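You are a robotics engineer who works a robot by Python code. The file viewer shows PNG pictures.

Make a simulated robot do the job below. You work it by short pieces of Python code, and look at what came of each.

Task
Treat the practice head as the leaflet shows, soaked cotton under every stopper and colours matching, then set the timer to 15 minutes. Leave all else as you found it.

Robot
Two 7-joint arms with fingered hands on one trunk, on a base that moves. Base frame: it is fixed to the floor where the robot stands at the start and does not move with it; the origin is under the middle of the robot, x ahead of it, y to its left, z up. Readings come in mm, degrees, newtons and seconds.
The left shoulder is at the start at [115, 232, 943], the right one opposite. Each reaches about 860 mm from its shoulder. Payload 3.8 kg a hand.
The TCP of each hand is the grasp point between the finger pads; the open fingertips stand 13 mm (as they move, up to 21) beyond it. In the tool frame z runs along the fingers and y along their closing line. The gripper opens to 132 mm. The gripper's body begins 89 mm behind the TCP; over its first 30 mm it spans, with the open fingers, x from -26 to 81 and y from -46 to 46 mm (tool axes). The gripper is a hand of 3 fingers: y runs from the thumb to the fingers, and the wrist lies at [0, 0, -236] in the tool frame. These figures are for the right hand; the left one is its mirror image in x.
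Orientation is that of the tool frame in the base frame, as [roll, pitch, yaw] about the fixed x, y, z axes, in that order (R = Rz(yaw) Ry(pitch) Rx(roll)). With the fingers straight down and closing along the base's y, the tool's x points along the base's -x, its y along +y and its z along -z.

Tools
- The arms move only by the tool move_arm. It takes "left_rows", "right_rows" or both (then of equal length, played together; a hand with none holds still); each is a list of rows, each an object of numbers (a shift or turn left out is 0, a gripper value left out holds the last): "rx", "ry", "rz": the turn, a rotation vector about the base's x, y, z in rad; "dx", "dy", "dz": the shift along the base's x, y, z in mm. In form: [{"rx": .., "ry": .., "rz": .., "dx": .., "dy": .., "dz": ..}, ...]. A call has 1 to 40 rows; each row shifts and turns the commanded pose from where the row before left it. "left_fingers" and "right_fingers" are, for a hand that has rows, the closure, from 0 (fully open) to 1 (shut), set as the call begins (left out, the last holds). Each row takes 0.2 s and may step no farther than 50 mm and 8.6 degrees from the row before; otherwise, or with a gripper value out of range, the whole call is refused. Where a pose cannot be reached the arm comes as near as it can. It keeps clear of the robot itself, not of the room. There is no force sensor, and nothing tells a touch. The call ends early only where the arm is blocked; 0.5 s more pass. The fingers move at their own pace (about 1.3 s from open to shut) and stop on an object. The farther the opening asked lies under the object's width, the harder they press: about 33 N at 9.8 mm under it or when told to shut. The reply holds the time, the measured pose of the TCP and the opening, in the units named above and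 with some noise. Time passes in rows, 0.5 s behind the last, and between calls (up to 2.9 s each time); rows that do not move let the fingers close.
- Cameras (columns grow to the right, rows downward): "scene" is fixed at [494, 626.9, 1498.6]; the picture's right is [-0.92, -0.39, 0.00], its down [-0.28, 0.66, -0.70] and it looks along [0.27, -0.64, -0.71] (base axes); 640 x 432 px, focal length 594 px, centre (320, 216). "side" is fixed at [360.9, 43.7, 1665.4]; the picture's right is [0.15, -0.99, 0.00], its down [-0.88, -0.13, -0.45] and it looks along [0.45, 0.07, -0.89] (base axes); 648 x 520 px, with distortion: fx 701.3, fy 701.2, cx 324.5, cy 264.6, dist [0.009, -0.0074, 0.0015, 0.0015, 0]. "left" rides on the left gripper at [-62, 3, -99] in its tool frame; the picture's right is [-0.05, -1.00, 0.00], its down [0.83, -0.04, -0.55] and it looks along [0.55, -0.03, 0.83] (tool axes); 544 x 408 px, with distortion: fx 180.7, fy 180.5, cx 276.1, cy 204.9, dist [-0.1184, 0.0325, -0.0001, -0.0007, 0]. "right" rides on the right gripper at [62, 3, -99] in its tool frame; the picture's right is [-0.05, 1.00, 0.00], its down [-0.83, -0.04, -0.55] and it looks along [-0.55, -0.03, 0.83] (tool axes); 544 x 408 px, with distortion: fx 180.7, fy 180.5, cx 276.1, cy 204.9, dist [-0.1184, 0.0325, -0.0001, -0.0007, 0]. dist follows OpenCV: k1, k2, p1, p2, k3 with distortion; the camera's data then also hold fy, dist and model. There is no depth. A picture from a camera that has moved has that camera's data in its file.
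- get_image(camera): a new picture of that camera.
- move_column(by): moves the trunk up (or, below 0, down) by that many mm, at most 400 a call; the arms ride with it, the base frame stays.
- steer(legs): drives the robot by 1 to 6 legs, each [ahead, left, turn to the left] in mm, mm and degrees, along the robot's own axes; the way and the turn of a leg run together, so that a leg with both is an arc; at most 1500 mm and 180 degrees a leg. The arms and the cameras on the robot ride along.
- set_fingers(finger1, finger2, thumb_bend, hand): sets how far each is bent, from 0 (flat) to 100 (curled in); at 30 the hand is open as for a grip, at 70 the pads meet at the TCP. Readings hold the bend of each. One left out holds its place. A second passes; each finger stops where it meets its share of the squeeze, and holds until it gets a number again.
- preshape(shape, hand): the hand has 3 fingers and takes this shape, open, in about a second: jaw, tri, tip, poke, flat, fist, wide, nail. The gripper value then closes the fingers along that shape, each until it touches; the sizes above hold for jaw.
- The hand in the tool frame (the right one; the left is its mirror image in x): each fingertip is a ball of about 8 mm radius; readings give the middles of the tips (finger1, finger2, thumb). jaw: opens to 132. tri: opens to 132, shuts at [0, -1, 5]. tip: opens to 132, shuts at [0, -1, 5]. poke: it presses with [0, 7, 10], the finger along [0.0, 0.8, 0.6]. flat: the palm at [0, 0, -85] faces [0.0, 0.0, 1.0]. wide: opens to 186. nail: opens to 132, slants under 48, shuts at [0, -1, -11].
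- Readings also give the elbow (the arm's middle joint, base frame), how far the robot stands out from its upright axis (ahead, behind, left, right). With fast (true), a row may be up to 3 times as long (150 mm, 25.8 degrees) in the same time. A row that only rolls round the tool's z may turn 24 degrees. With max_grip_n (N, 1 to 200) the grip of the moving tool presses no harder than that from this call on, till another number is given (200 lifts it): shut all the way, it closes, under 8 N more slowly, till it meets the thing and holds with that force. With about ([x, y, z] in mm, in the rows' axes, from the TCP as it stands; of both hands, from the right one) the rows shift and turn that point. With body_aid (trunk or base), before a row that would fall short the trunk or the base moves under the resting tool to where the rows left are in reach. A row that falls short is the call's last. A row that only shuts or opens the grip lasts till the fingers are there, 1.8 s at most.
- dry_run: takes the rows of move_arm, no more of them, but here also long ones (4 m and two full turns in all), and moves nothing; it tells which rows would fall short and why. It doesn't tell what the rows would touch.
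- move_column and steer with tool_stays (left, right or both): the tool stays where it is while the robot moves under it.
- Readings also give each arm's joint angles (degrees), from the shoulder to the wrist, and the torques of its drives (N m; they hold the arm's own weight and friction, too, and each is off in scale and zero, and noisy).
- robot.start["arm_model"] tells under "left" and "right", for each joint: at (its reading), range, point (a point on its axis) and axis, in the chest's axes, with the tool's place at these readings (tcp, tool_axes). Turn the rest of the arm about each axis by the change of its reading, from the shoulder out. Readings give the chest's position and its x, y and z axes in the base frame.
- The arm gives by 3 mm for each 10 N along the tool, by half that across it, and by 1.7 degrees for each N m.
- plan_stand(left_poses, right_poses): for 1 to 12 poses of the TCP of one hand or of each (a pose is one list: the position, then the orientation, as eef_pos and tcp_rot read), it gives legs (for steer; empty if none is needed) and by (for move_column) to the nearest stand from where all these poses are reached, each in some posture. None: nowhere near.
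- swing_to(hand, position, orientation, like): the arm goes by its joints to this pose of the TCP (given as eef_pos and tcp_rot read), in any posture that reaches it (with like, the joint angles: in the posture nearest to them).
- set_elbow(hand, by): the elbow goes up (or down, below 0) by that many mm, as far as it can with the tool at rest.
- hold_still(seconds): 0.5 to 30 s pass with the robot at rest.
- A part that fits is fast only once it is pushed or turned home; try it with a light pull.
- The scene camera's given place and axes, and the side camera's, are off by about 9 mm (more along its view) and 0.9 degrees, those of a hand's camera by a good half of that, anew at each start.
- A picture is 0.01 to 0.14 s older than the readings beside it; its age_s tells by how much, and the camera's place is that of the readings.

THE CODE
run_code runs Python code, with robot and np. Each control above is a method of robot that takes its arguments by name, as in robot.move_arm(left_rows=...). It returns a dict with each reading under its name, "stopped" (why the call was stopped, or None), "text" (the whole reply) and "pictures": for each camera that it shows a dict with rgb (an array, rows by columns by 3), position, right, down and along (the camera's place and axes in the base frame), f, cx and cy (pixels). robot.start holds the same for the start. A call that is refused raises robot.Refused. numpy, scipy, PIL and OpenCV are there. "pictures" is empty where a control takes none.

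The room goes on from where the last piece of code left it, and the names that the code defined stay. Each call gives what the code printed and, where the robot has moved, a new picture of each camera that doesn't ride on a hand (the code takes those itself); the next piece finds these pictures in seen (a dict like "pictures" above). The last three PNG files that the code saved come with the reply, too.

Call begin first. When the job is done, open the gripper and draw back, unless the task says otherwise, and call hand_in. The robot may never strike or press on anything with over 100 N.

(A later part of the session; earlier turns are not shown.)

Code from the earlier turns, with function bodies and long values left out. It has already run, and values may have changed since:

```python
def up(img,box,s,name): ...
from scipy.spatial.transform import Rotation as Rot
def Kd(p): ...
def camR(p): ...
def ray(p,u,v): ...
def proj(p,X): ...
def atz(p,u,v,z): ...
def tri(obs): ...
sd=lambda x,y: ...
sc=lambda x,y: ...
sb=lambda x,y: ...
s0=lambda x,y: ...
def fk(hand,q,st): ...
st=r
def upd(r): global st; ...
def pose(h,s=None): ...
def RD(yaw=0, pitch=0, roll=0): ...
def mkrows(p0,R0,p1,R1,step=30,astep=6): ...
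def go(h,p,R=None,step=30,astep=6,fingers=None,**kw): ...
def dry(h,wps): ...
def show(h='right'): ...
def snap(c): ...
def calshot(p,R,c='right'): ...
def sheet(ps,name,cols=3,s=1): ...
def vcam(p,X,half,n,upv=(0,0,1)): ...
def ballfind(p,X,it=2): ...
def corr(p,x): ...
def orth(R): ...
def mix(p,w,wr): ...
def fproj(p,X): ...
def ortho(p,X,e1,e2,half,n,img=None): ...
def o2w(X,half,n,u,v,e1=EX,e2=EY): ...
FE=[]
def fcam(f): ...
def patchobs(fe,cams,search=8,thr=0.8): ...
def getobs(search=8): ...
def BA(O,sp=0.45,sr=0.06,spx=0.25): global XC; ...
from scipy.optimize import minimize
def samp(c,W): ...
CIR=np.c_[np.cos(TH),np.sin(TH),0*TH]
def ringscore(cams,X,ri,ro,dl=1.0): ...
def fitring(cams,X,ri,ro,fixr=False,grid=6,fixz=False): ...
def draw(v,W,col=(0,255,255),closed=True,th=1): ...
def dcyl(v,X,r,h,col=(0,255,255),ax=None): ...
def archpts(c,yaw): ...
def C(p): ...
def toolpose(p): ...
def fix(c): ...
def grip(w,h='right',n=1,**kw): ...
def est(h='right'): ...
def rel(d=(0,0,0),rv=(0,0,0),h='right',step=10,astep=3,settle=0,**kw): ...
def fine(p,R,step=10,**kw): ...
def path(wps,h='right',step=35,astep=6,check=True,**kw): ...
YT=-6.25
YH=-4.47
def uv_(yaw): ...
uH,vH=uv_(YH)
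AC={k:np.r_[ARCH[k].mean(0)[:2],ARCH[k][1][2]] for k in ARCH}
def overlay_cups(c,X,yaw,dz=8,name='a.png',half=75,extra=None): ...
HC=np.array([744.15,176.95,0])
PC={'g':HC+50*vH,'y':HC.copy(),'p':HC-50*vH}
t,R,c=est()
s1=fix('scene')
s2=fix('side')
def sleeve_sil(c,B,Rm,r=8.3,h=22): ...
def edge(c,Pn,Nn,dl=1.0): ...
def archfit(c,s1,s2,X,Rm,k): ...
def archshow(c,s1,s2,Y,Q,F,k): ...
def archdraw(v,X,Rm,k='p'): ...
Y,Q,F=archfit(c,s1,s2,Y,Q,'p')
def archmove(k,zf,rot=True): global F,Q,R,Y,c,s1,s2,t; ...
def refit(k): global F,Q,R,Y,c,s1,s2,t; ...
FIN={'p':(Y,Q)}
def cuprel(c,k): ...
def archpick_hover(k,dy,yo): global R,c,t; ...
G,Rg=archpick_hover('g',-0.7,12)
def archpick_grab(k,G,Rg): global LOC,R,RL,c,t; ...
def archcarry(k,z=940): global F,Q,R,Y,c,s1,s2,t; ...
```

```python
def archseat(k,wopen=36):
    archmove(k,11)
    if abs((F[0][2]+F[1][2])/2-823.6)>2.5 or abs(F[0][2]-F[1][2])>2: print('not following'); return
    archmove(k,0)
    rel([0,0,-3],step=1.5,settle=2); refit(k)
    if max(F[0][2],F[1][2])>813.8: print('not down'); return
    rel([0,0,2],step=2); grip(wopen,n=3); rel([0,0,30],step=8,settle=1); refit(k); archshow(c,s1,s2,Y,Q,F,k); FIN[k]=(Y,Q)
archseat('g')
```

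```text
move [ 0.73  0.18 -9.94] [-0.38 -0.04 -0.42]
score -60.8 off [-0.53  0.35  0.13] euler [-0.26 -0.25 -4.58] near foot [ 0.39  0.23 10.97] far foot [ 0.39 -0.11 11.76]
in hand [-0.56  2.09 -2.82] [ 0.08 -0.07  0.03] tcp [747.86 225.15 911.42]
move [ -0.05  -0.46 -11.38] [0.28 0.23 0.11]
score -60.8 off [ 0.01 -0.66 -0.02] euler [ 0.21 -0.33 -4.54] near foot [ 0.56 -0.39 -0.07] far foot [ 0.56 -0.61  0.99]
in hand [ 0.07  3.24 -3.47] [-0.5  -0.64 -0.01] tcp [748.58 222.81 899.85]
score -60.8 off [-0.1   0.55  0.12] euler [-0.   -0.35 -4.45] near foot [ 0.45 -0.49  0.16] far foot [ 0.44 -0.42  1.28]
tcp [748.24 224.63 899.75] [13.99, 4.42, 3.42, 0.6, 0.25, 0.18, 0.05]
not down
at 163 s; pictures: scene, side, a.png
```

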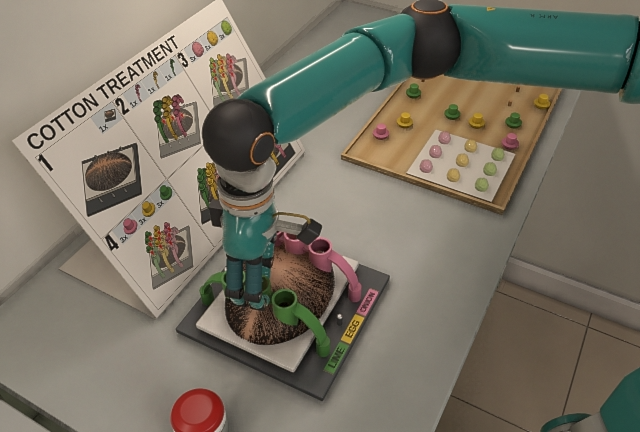

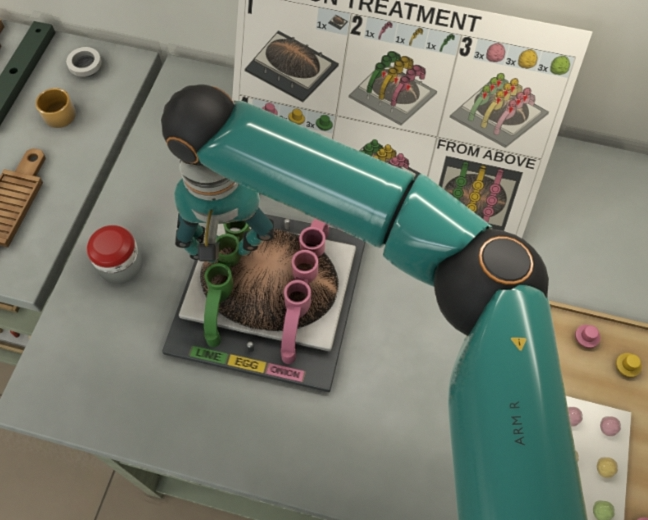

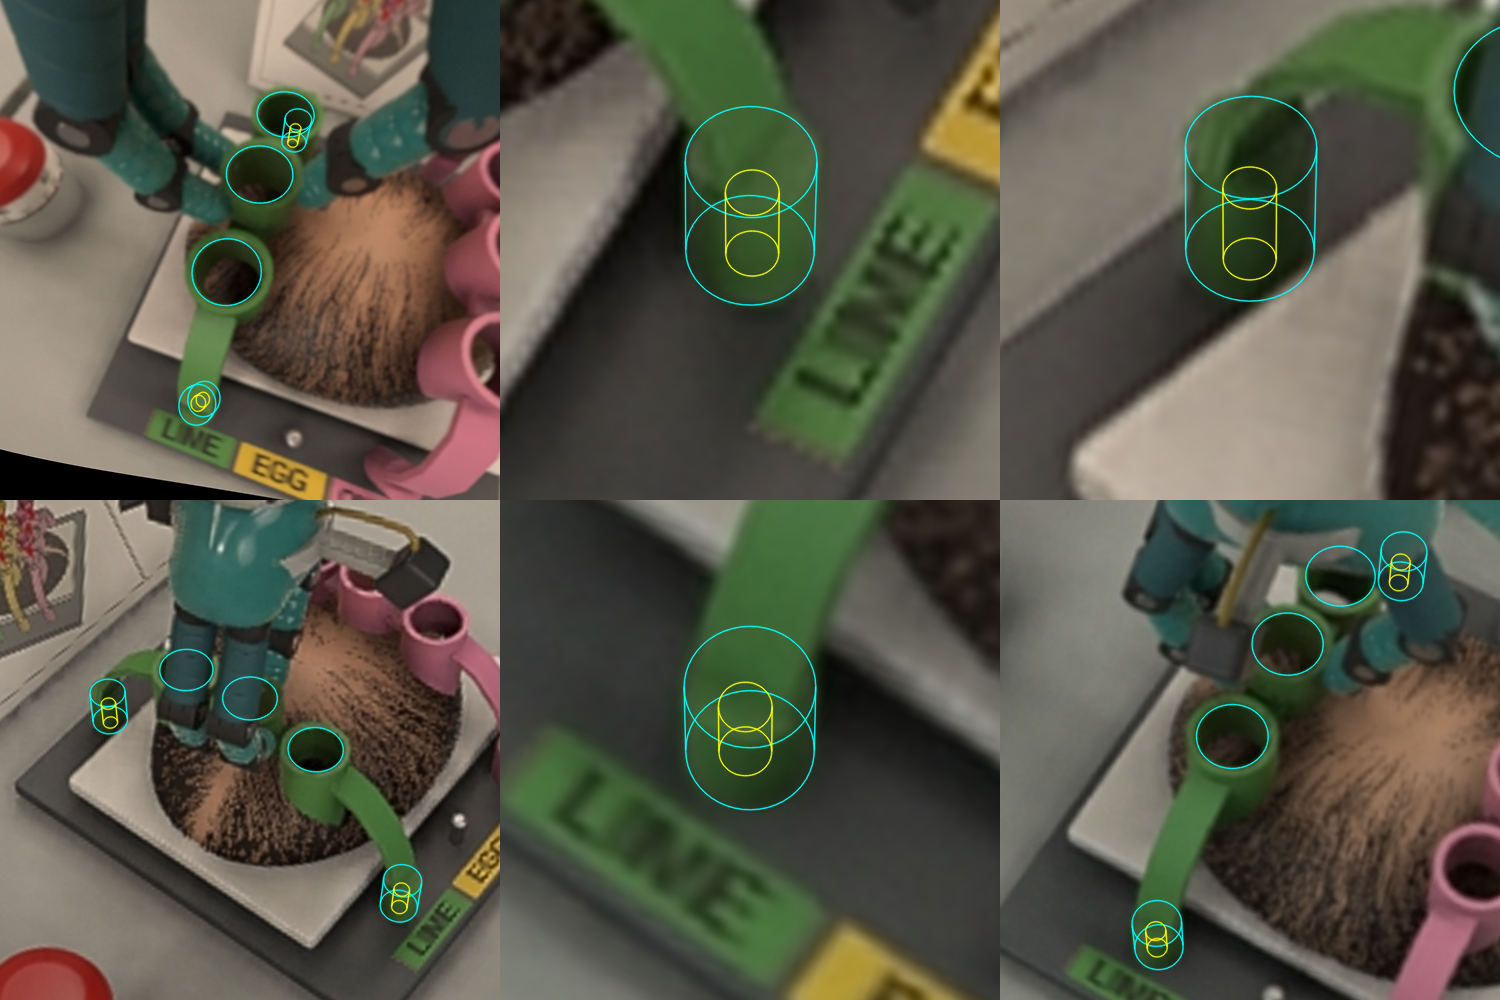

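```python
rel([0,0,2],step=2); grip(36,n=3); rel([0,0,30],step=8,settle=1); refit('g'); FIN['g']=(Y,Q)
rel([0,0,55],step=20,settle=1); t,R,c=est()
path([([660,-120,995],RD(YT))])
s1=fix('scene'); s2=fix('side')
CUP={}
def cupsfit(k,cams):
    out=[]
    for j in(-1,0,1):
        X0=PC[k]+38*j*uH+[0,0,812.6+(98.5-7*abs(j) if k=='y' else 90.3-8*abs(j))]
        r=fitring(cams,X0,12.6,None,fixr=True,grid=0); out.append(r[0]); print(k,j,r[0],r[0]-X0)
    CUP[k]=np.array(out)
cupsfit('p',[s1,s2]); cupsfit('g',[s1,s2])
sheet([vcam(s1,HC+[0,0,860],130,800),vcam(s2,HC+[0,0,860],130,800)],'a.png',2)
```

```text
score -62.4 off [0.65 0.27 0.39] euler [ 0.04 -0.3  -4.48] near foot [ 0.47 -0.48  0.18] far foot [ 0.47 -0.51  1.15]
tcp [748.32 223.92 928.64] [17.87, 6.16, 5.77, 0.66, 0.19, 0.06, 0.08]
p -1 [702.71 130.54 895.1 ] [0.34 0.47 0.2 ]
p 0 [740.74 127.53 903.13] [0.48 0.43 0.23]
p 1 [778.65 124.57 895.03] [0.52 0.43 0.13]
g -1 [710.21 229.2  895.2 ] [ 0.05 -0.56  0.3 ]
g 0 [748.14 226.11 903.04] [ 0.09 -0.68  0.14]
g 1 [786.05 223.08 895.23] [ 0.12 -0.75  0.33]
at 170 s; pictures: scene, side, a.png
```

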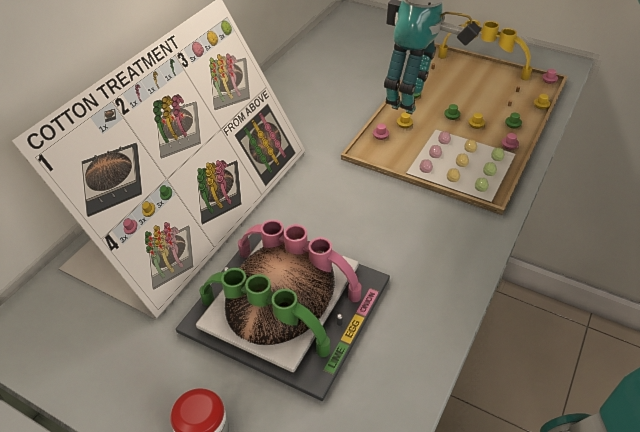

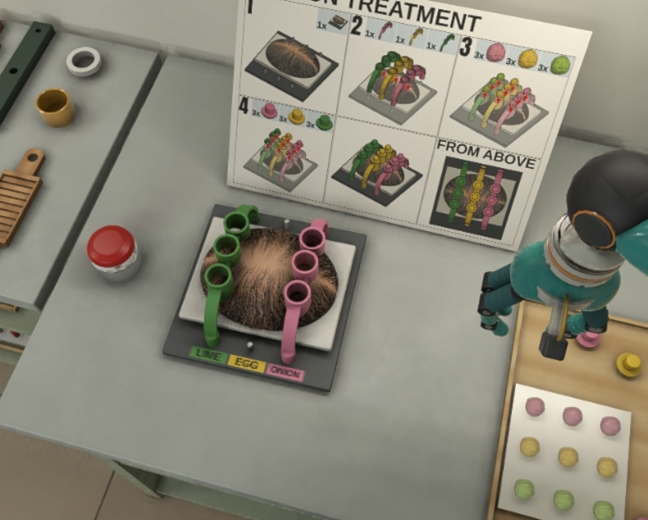

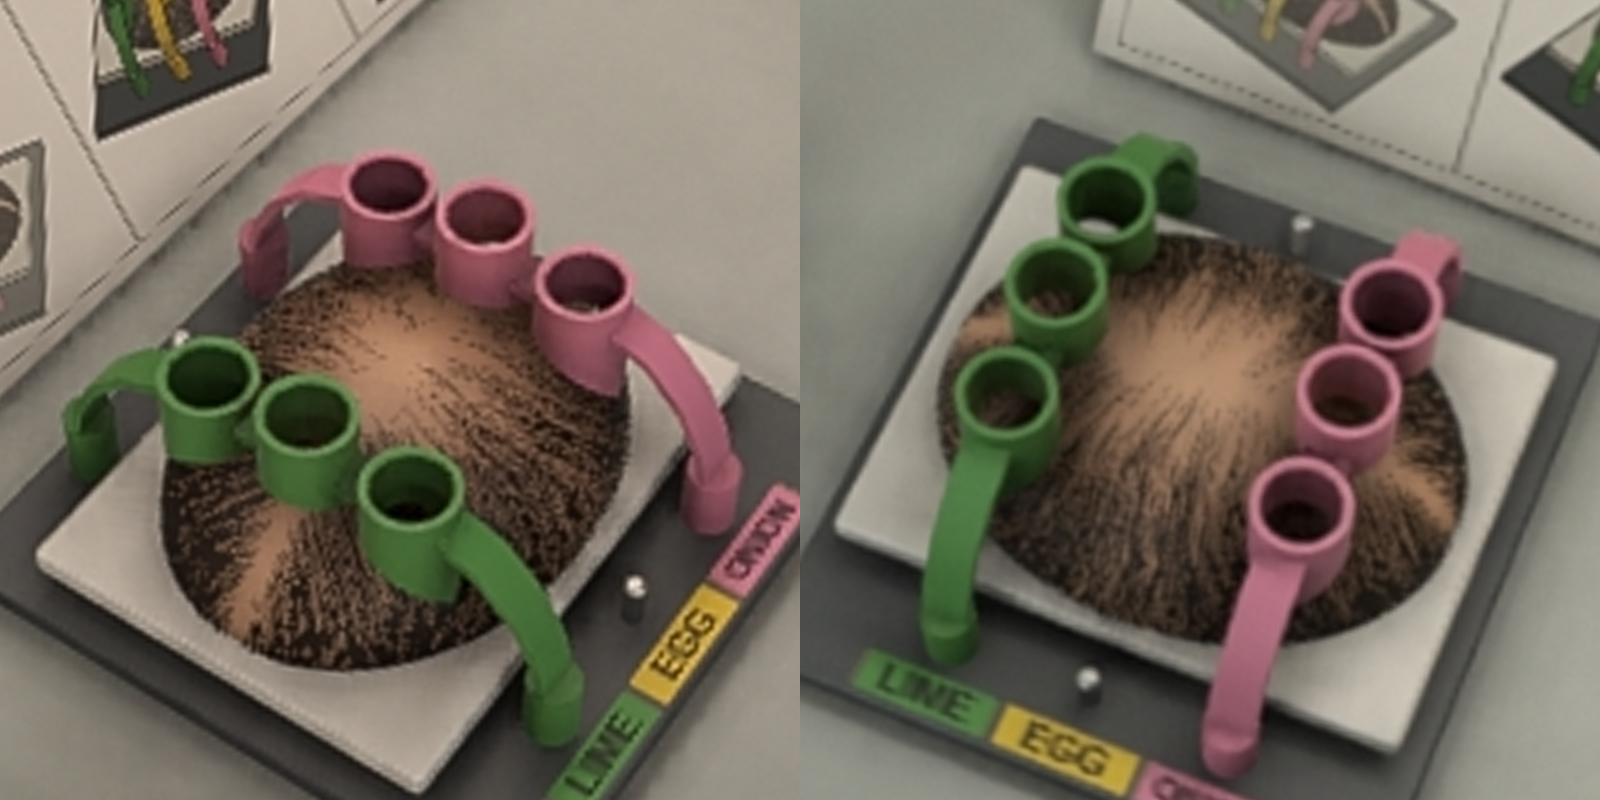

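```python
G,Rg=archpick_hover('y',-1.0,0); print(st['stands out'])
err=t-G
if np.hypot(*err[:2])<1.6: archpick_grab('y',G,Rg)
```

```text
right [608.0, -549.9, 933.5] [-180.0, 0.0, 174.0] w 35.5 q [91.7, 136.2, -114.5, 67.9, 125.8, -71.6, -113.0] elb [368.9, -386.2, 1248.7] base [132.8, 81.7, 30.2] t 174.3
cups [array([-0.3 ,  1.14,  0.  ]), array([0.03, 0.82, 0.  ])] err [-0.85 -0.43 31.49]
cups [array([0.8 , 1.27, 0.  ]), array([1.02, 1.14, 0.  ])] err [-0.01 -0.17 21.18]
cups [array([0.85, 1.18, 0.  ]), array([0.84, 0.91, 0.  ])] err [-0.21  0.28 16.95] [-0.1   0.01  0.27]
[330.0, 280.0, 606.0, 843.0]
cups [array([-0.08,  1.1 ,  0.  ]), array([-0.18,  1.07,  0.  ])] err [-1.37  0.36 -0.65]
25.4 [[11.6, 19.1, 5.1], [-11.7, 18.7, 4.9], [0.0, -19.9, 2.6]]
25.4
at 180 s; pictures: scene, side, a.png
```

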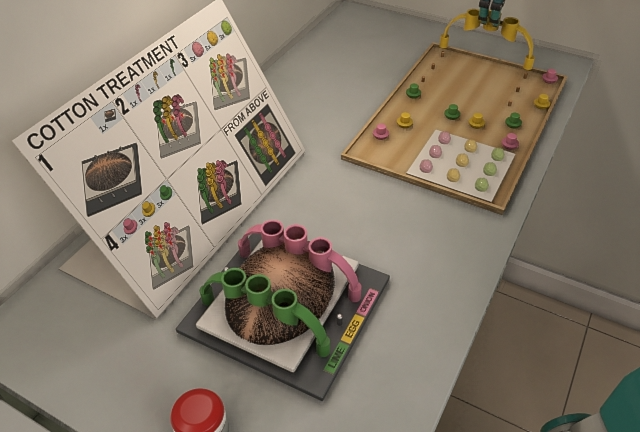

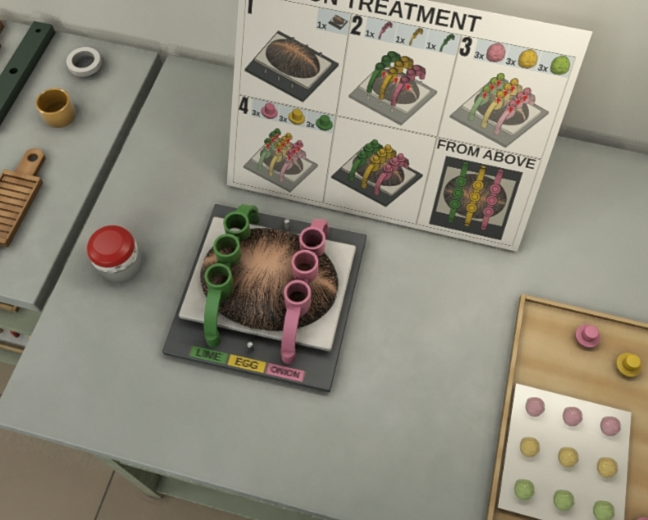

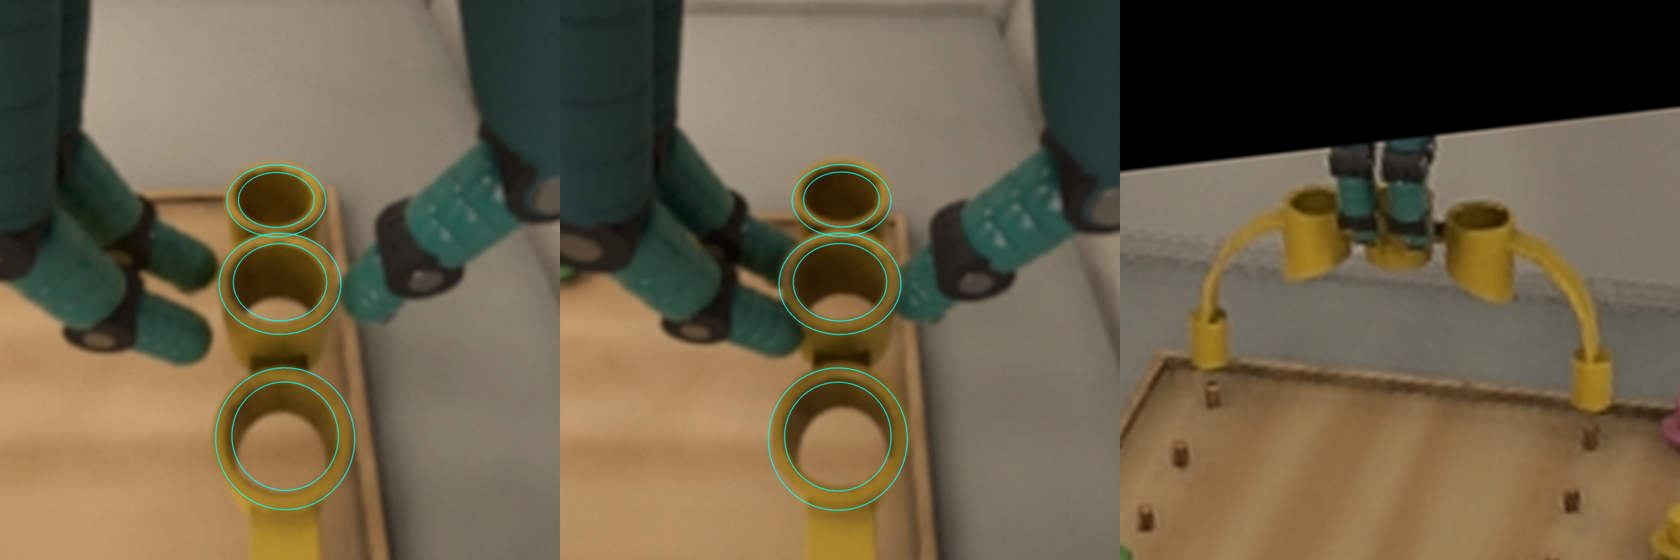

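```python
archcarry('y',950)
```

```text
right [745.4, 172.4, 949.1] [-179.8, 0.1, 175.9] w 24.0 q [97.6, 58.9, -62.1, 81.2, 90.1, -97.5, -12.0] elb [634.4, -101.7, 1144.0] base [132.8, 81.7, 30.2] t 188.6
score -80.0 off [0.02 0.09 0.42] euler [-0.43 -0.84 -2.24] near foot [ 3.23 -6.52 41.12] far foot [ 3.07  0.63 43.82]
score -80.0 off [0.03 0.1  0.42] euler [-0.43 -0.84 -2.24] near foot [ 3.23 -6.53 41.1 ] far foot [ 3.07  0.65 43.8 ]
at 189 s; pictures: scene, side, a.png
```

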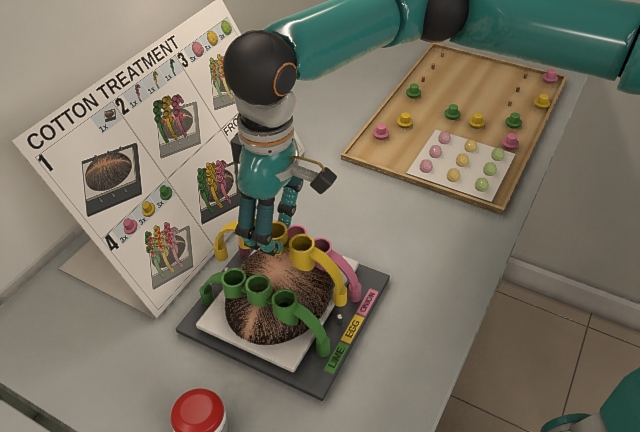

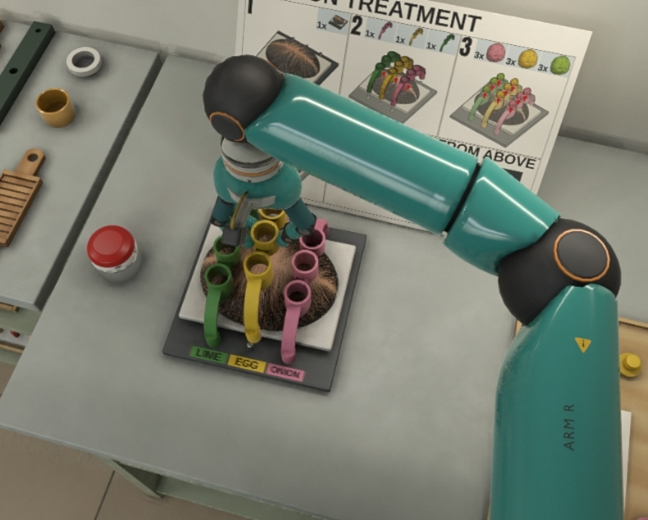

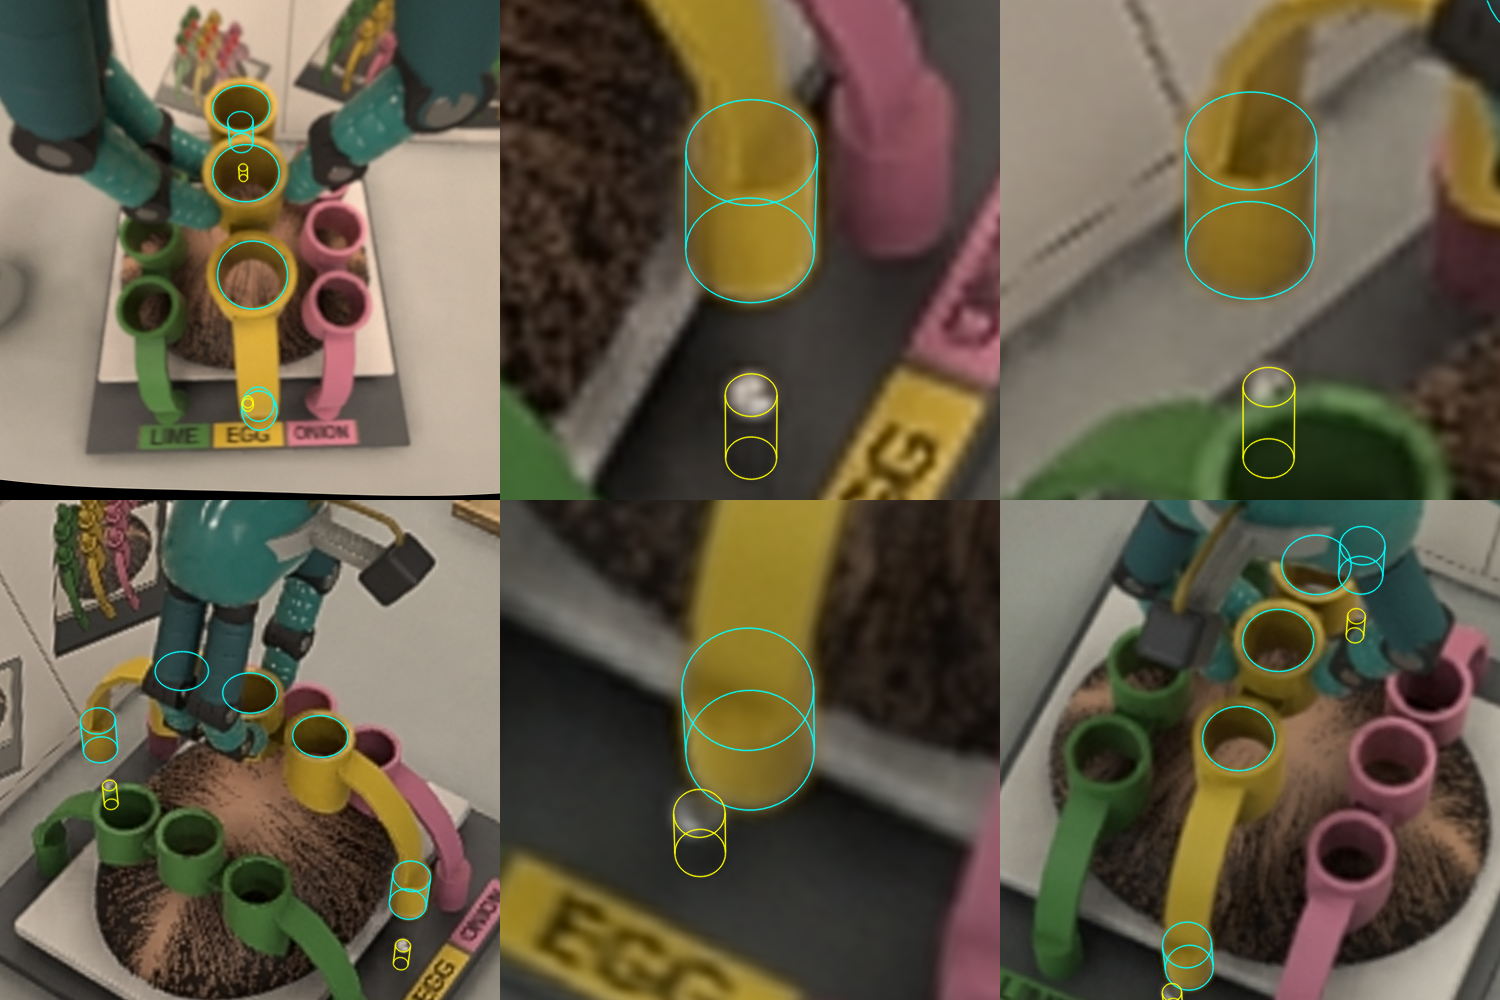

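```python
FARS=True
def archfit(c,s1,s2,X,Rm,k):
    dz=7 if k=='y' else 8; H=98.5 if k=='y' else 90.3
    def un(x): return X+x[:3],Rot.from_rotvec(np.radians(x[3:6])).as_matrix()@Rm
    def sc_(x):
        Y,Q=un(x); cr=CIR@Q.T; s=0
        for cam,js,w,off in((c,(-1,0,1),1,x[6:9]),(s2,(-1,0),.7,0),(s1,(-1,),.7,0)):
            for j in js: s+=w*edge(cam,Y+off+Q@[38*j,0,-dz*abs(j)]+12.6*cr,cr)
        for cam,js in((s1,(-1,1) if FARS else (-1,)),(s2,(-1,))):
            for j in js: s+=edge(cam,*sleeve_sil(cam,Y+Q@[92*j,0,-H],Q))
        return -s+0.3*np.sum(x[6:9]**2)
    x=np.zeros(9)
    for sz in(1.2,0.5):
        r=minimize(sc_,x,method='Nelder-Mead',options=dict(initial_simplex=np.r_[[x],x+np.eye(9)*sz],xatol=0.03,fatol=1e-3,maxiter=1500,adaptive=True)); x=r.x
    Y,Q=un(x); F=[Y+Q@[92*j,0,-H] for j in(-1,1)]
    er=[np.array([(f-PC[k]-92*j*uH)@uH,(f-PC[k]-92*j*uH)@vH,f[2]-812.6]) for f,j in zip(F,(-1,1))]
    print('score',round(r.fun,1),'off',x[6:9],'euler',Rot.from_matrix(Q).as_euler('xyz',degrees=True),'near foot',er[0],'far foot',er[1])
    return Y,Q,F
archmove('y',33); FARS=False; archmove('y',21)
```

```text
move [-1.63  2.44 -9.45] [ 0.48  0.81 -2.23]
score -77.8 off [ 0.19 -0.25  0.43] euler [ 0.22  0.06 -4.16] near foot [-0.09 -0.76 33.3 ] far foot [-0.1   0.24 33.1 ]
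in hand [-0.11  2.31 -3.74] [0.08 0.03 0.15] tcp [743.71 174.07 940.54]
move [  0.03   0.62 -12.19] [-0.22 -0.04 -0.31]
score -72.2 off [-0.1  -0.19  0.33] euler [-0.13  0.08 -4.91] near foot [-0.52  0.74 20.74] far foot [-0.53 -0.66 20.49]
in hand [-0.44  2.25 -3.8 ] [ 0.31 -0.08  0.18] tcp [743.04 175.09 927.9 ]
at 191 s; pictures: scene, side, a.png
```

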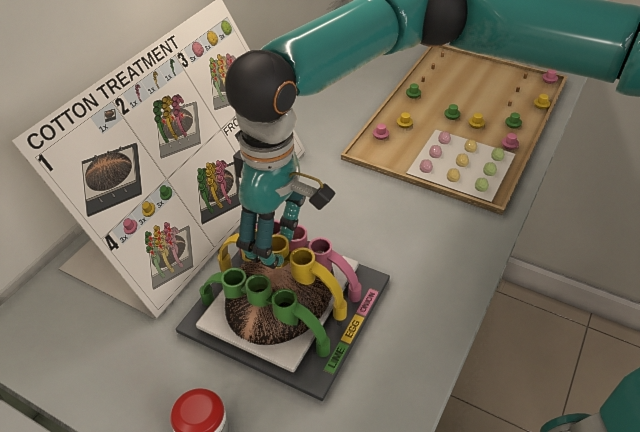

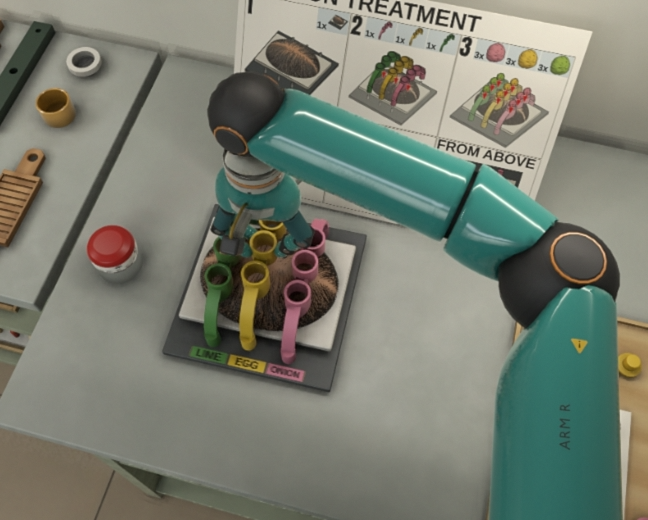

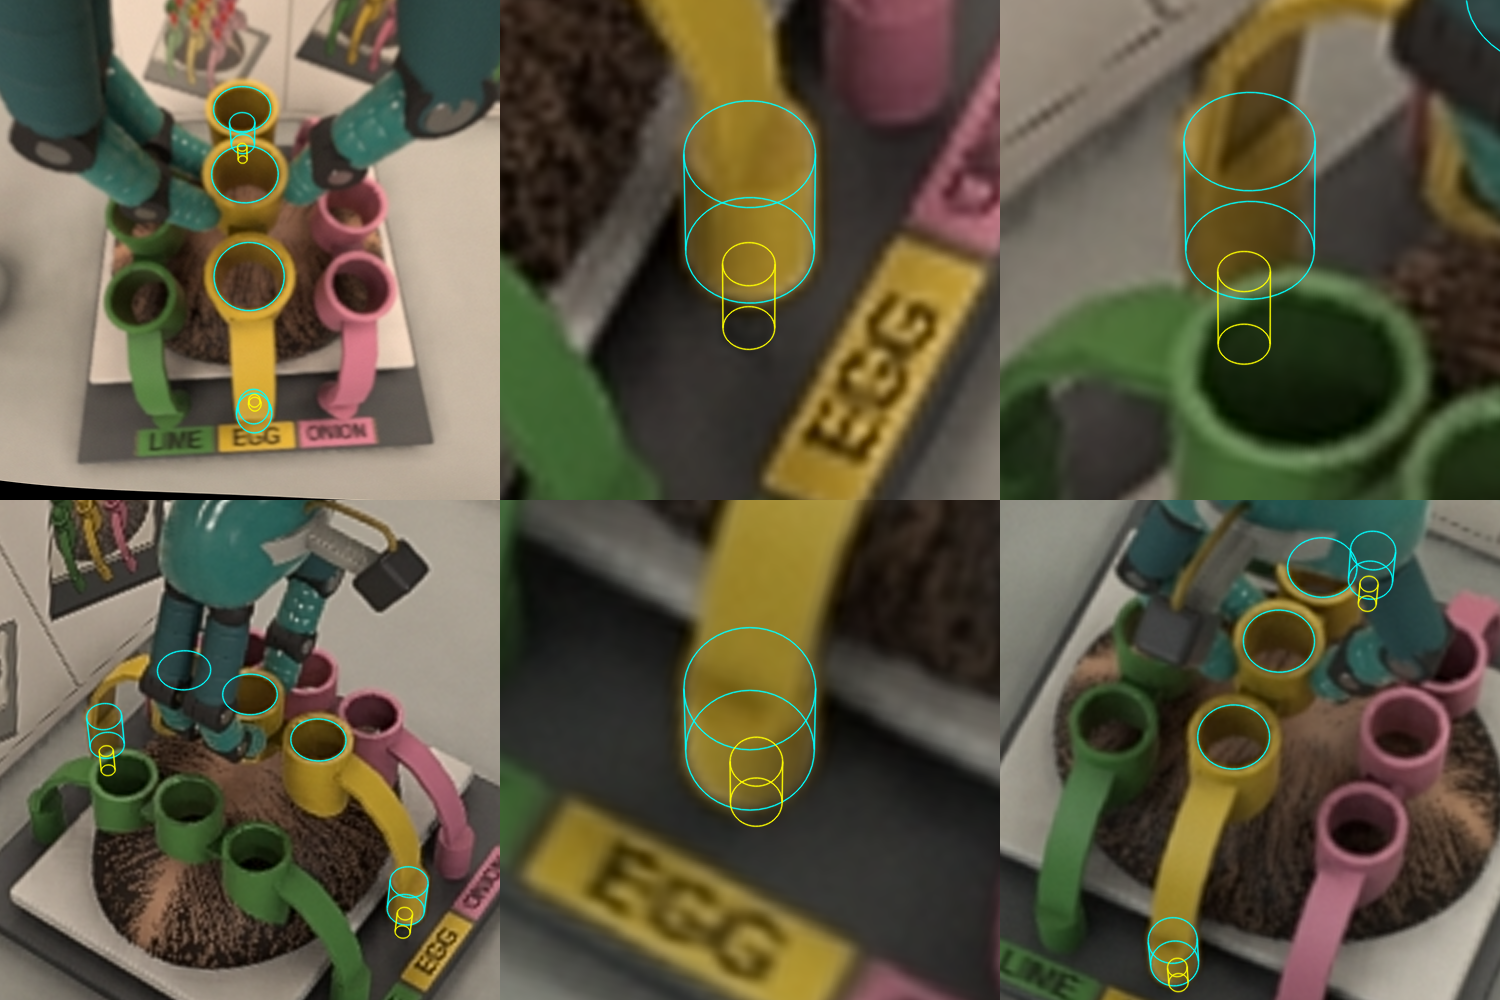

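```python
archseat('y',33)
```

```text
move [ 0.39 -0.28 -9.62] [ 0.12 -0.09  0.44]
score -69.9 off [ 0.05 -0.13 -0.13] euler [-0.24 -0.24 -4.58] near foot [ 0.35  0.16 10.13] far foot [ 0.34 -0.2  10.89]
in hand [-0.07  2.26 -4.62] [ 0.13 -0.35  0.18] tcp [743.74 175.16 916.97]
move [  0.02  -0.38 -10.52] [0.26 0.22 0.11]
score -69.9 off [-0.65  0.63 -0.19] euler [-0.32 -0.2  -4.61] near foot [ 0.21  0.05 -0.17] far foot [ 0.2  -0.39  0.49]
in hand [-1.22  1.49 -4.42] [0.05 0.1  0.  ] tcp [742.6  176.03 906.85]
score -69.7 off [-0.7   0.62 -0.15] euler [-0.76 -0.16 -4.7 ] near foot [ 0.31  0.1  -0.13] far foot [ 0.3  -0.63  0.4 ]
tcp [742.69 176.32 906.36] [14.44, 5.91, 4.93, 0.37, 0.12, 0.27, 0.08]
score -71.9 off [0.05 0.79 0.02] euler [-0.14 -0.11 -4.55] near foot [ 0.27  0.19 -0.04] far foot [ 0.27 -0.08  0.33]
tcp [743.44 176.55 936.05] [16.17, 5.33, 5.89, -0.1, 0.1, 0.18, 0.02]
at 197 s; pictures: scene, side, a.png
```

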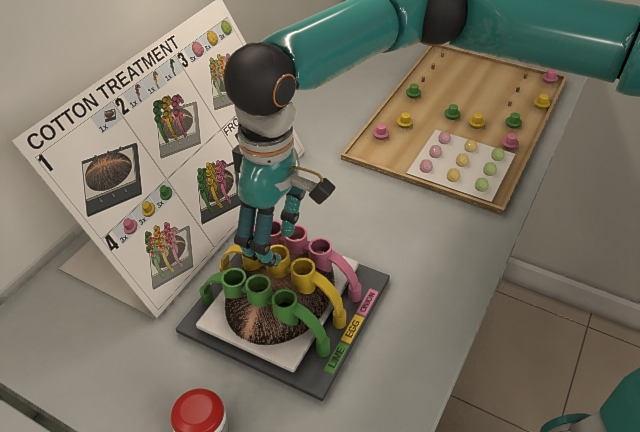

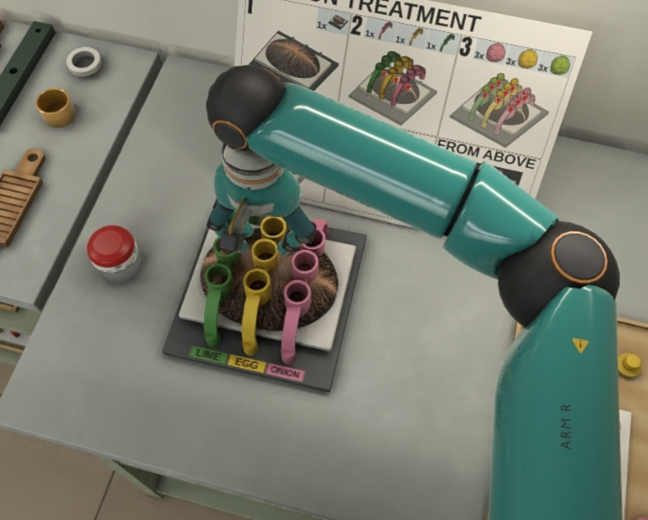

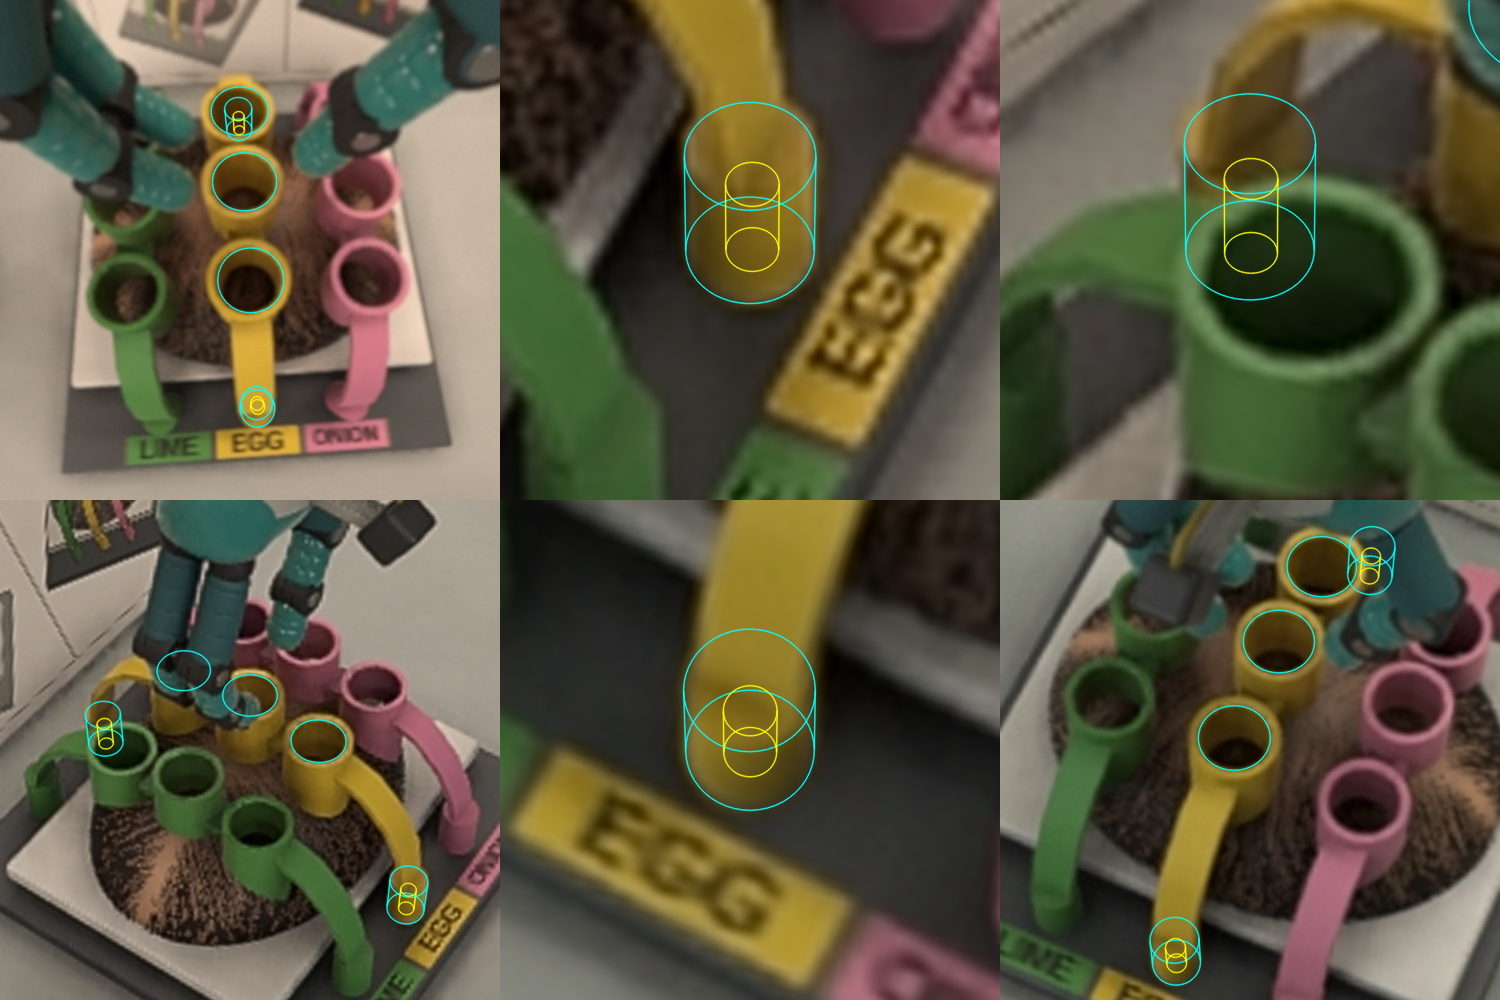

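```python
rel([0,0,45],step=20); grip(132)
path([([730,20,980],RD(85)),([725,30,880],RD(85,-25))]); upd(robot.hold_still(seconds=0.5)); show()
t,R,c=est(); va=vcam(c,PC['p']+[0,0,865],110,800)
path([([700,0,960],RD(40)),([650,-120,960],RD(10))]); show()
s1=fix('scene'); s2=fix('side')
for k in 'pyg': cupsfit(k,[s1,s2])
sheet([va,vcam(s2,HC+[0,0,860],130,800)],'a.png',2)
```

```text
right [723.8, 29.1, 878.3] [-180.0, 24.8, -94.7] w 131.5 q [63.8, 96.2, -53.9, 108.7, 106.2, -53.5, -119.9] elb [550.2, -306.8, 1164.3] base [132.8, 81.7, 30.2] t 204.3
right [650.1, -119.0, 961.5] [-180.0, 0.3, -170.3] w 131.5 q [76.4, 119.1, -59.4, 123.9, 108.6, -77.2, -42.5] elb [463.0, -349.7, 1254.1] base [132.8, 81.7, 30.2] t 207.6
p -1 [702.72 130.53 895.07] [0.36 0.47 0.17]
p 0 [740.77 127.51 903.09] [0.51 0.41 0.19]
p 1 [778.68 124.54 894.98] [0.54 0.4  0.08]
y -1 [706.61 180.08 903.84] [ 0.34  0.17 -0.26]
y 0 [744.39 177.16 910.7 ] [ 0.24  0.21 -0.4 ]
y 1 [782.36 174.21 903.77] [ 0.33  0.22 -0.33]
g -1 [710.2  229.22 895.27] [ 0.03 -0.54  0.37]
g 0 [748.13 226.12 903.1 ] [ 0.08 -0.68  0.2 ]
g 1 [786.04 223.09 895.27] [ 0.11 -0.74  0.37]
at 208 s; pictures: scene, side, a.png
```

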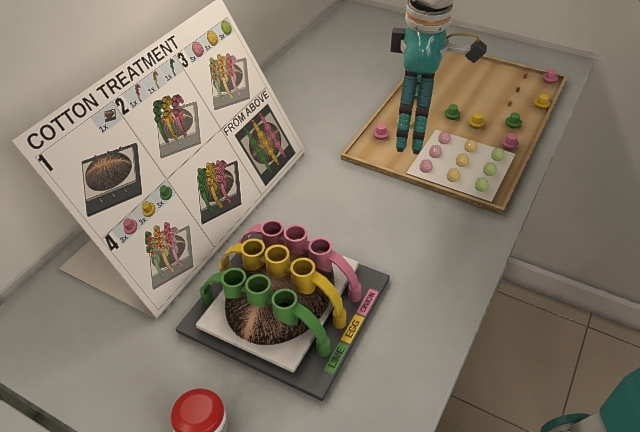

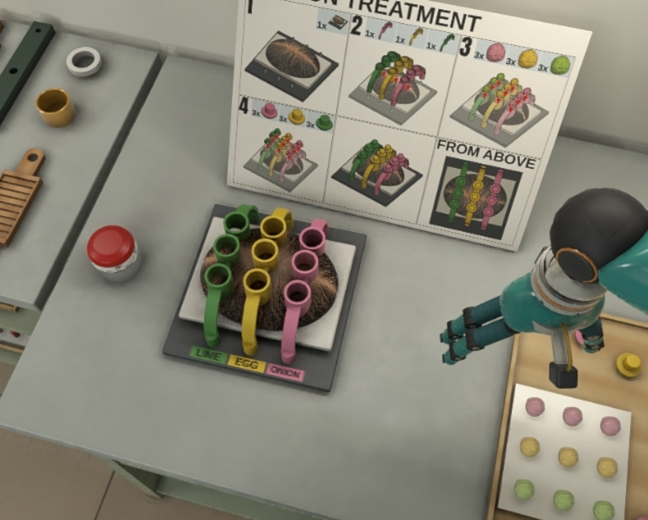

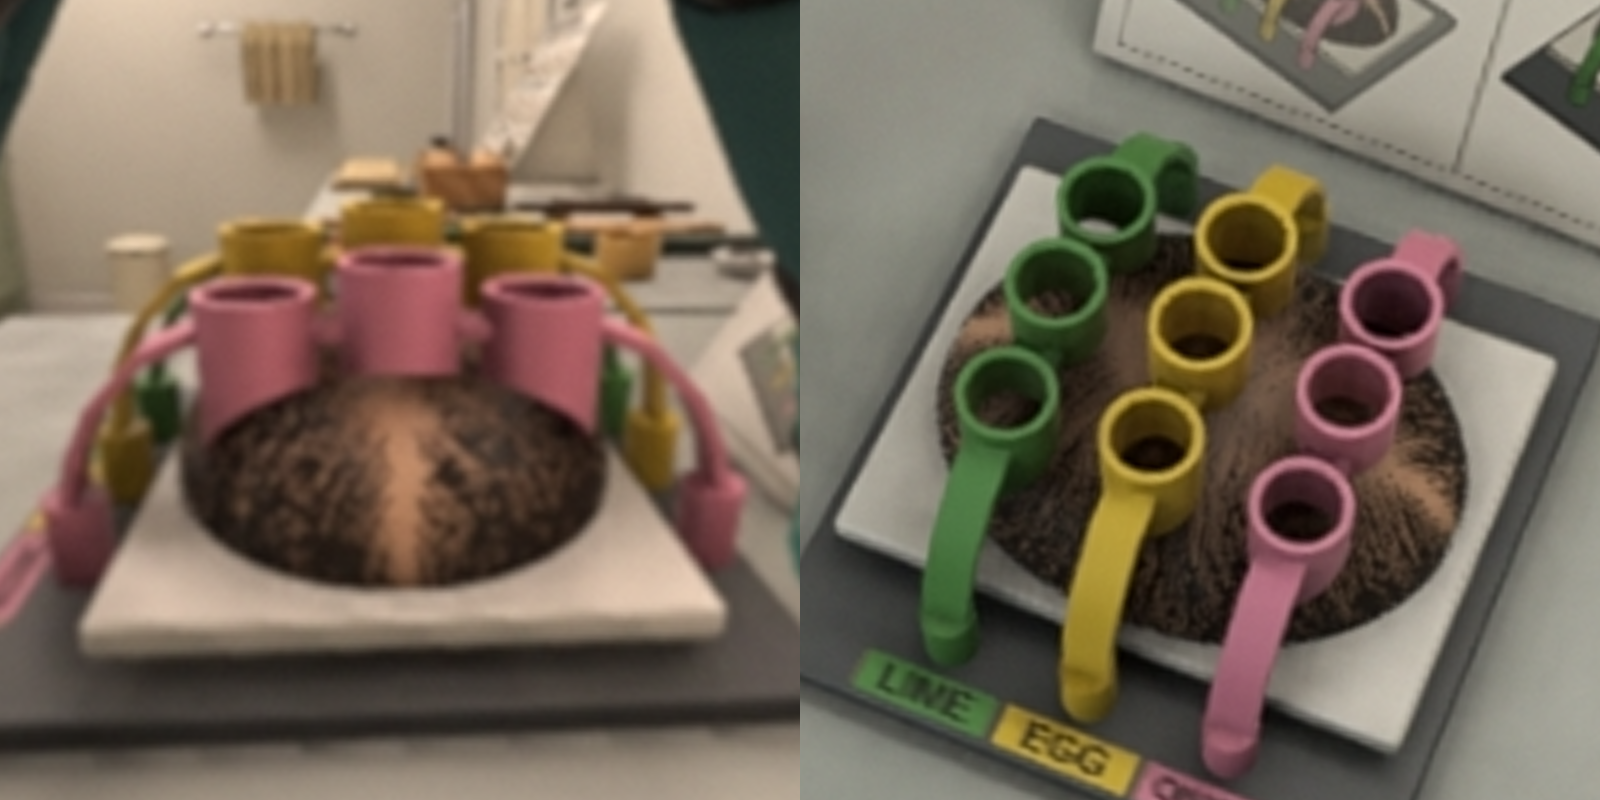

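```python
BALL={'p':[FE[j]['X'].copy() for j in (2,1,0)],'y':[FE[j]['X'].copy() for j in (5,4,3)],'g':[FE[j]['X'].copy() for j in (8,7,6)]}
for k in 'pyg':
    for B in BALL[k]:
        tx=dry('right',[(B+[0,0,60],RD(YT)),(B+[0,0,4],RD(YT)),(B+[0,0,60],RD(YT)),([660,-50,950],RD(YT)),(CUP[k][2]+[0,0,50],RD(YH)),(CUP[k][2]+[0,0,14],RD(YH))])
        print(k,B,tx.split('\nright fingertips')[0])
```

```text
p [ 620.45 -261.56  819.26] every row is in reach
p [ 625.45 -216.9   819.05] every row is in reach
p [ 630.42 -172.16  819.05] every row is in reach
y [ 570.63 -256.07  818.95] every row is in reach
y [ 575.57 -211.31  819.04] every row is in reach
y [ 580.56 -166.56  818.87] every row is in reach
g [ 520.86 -250.59  818.85] every row is in reach
g [ 525.86 -205.81  819.12] every row is in reach
g [ 530.74 -161.1   818.91] right hand would fall short: row 1, 2, 3, 5, 6 (row 1: joint 4 at its end (1 is at the shoulder); short by 25.0 mm and 3.0 degrees; another posture of the arm reaches the last pose; with body_aid the robot looks for a place from which the rows are in reach)
at 208 s; pictures: scene, side
```

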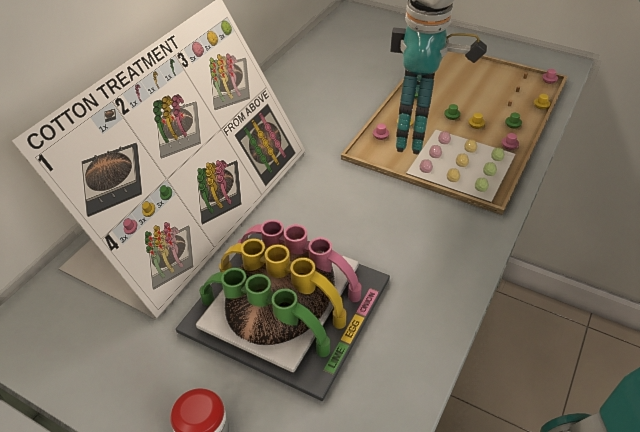

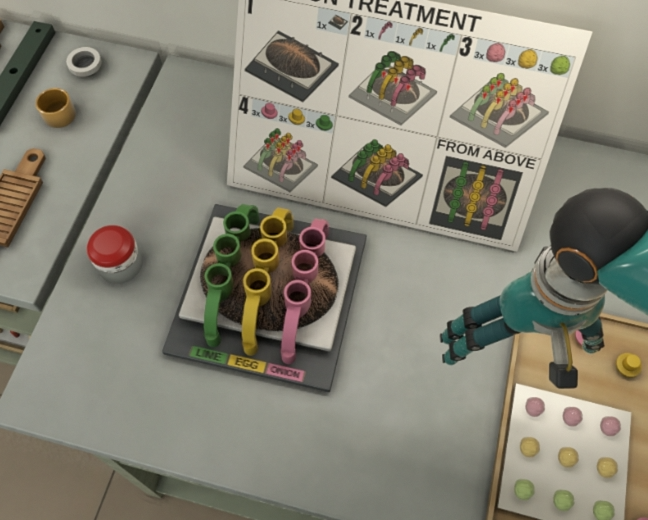

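```python
def dsph(v,X,r,col=(0,255,255)):
    a=np.array(X)-v['position']; a/=np.linalg.norm(a); e1=np.cross(a,[0,1.,0]); e1/=np.linalg.norm(e1); e2=np.cross(a,e1)
    draw(v,X+r*(CIR[:,:1]*e1+CIR[:,1:2]*e2),col)
def servo(p,Rg,step=8,settle=1,**kw):
    t,R,c=est(); rel(np.array(p)-t,np.degrees((Rg*R.inv()).as_rotvec()),step=step,settle=settle,**kw)
def ball_down(B,yaw=YT):
    global t,R,c
    Rg=RD(yaw); _,vg=uv_(yaw); G=B-1.8*vg+[0,0,4.8]
    grip(29)
    p0=pose('right')[0]
    path(([([660,-50,950],Rg)] if p0[1]>0 else [])+[(G+[0,0,65],Rg),(G+[0,0,35],Rg)])
    servo(G+[0,0,22],Rg); servo(G+[0,0,7],Rg,step=6); servo(G,Rg,step=4)
    t,R,c=est(); print('err',t-G)
    v=vcam(c,B,40,500); dsph(v,B,10.5); return v
B=BALL['p'][0]; v0=ball_down(B)
sheet([v0,vcam(fix('scene'),B,50,500)],'a.png',2)
```

```text
err [0.5  1.01 2.88]
at 214 s; pictures: scene, side, a.png
```

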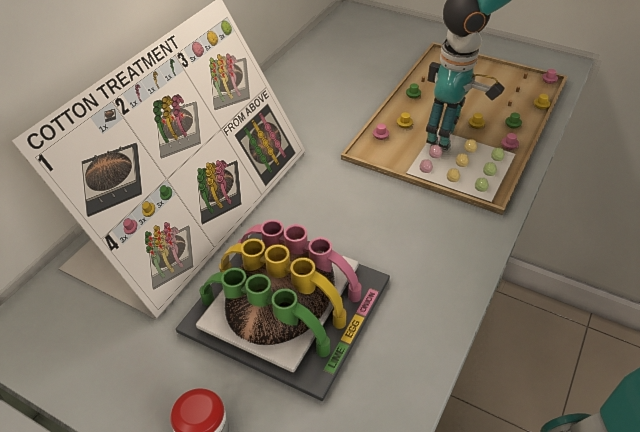

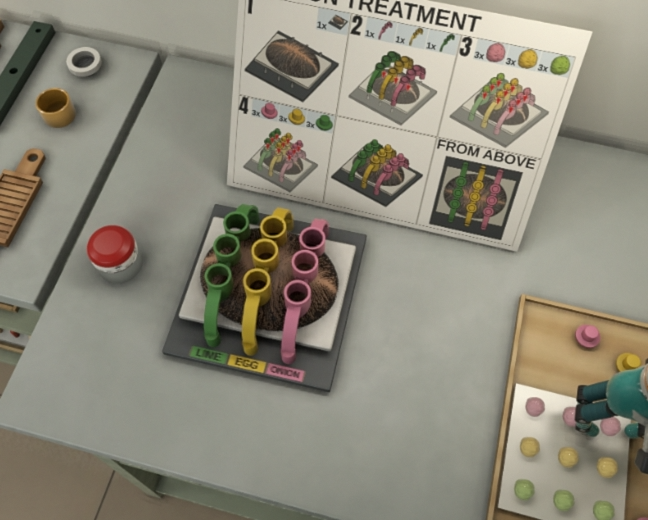

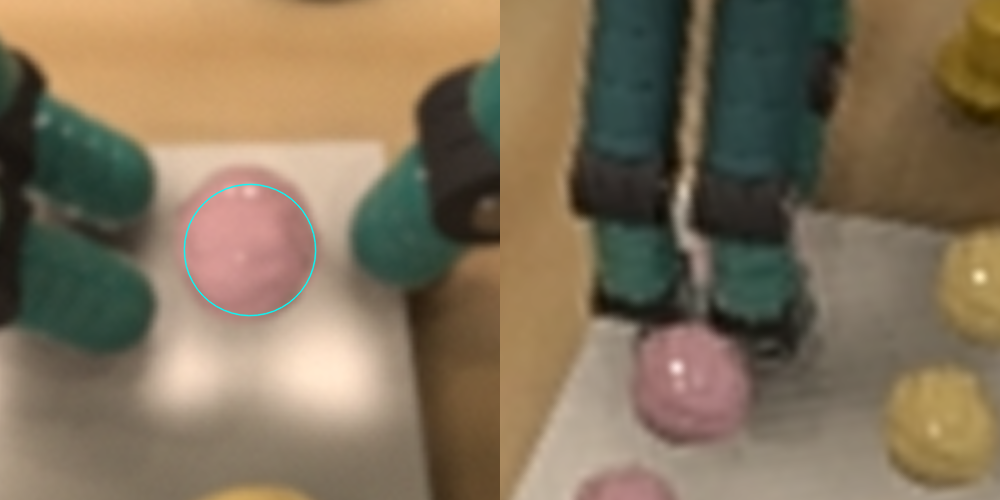

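```python
rel([-0.2,-0.6,-1.5],settle=1); t,R,c=est(); print(t-B); v0=vcam(c,B,40,500); dsph(v0,B,10.5)
grip(0,max_grip_n=3); upd(robot.hold_still(seconds=0.6)); print(st['right_gripper_width'],st['right_fingertips'])
t,R,c=est(); print(t-B); v1=vcam(c,B,40,500); dsph(v1,B,10.5); LB=R.inv().apply(B-t)
rel([0,0,24],step=8,settle=1); t,R,c=est(); print(st['right_gripper_width'],LB)
v2=vcam(c,t+R.apply(LB),40,500); dsph(v2,t+R.apply(LB),10.5)
sheet([v0,v1,v2],'a.png',3)
```

```text
[ 0.36 -1.01  6.85]
17.9 [[11.5, 12.2, 5.4], [-11.6, 11.9, 4.5], [-0.2, -24.4, 5.9]]
[1.69 0.75 7.11]
14.9 [ 1.64 -0.95  7.1 ]
at 218 s; pictures: scene, side, a.png
```

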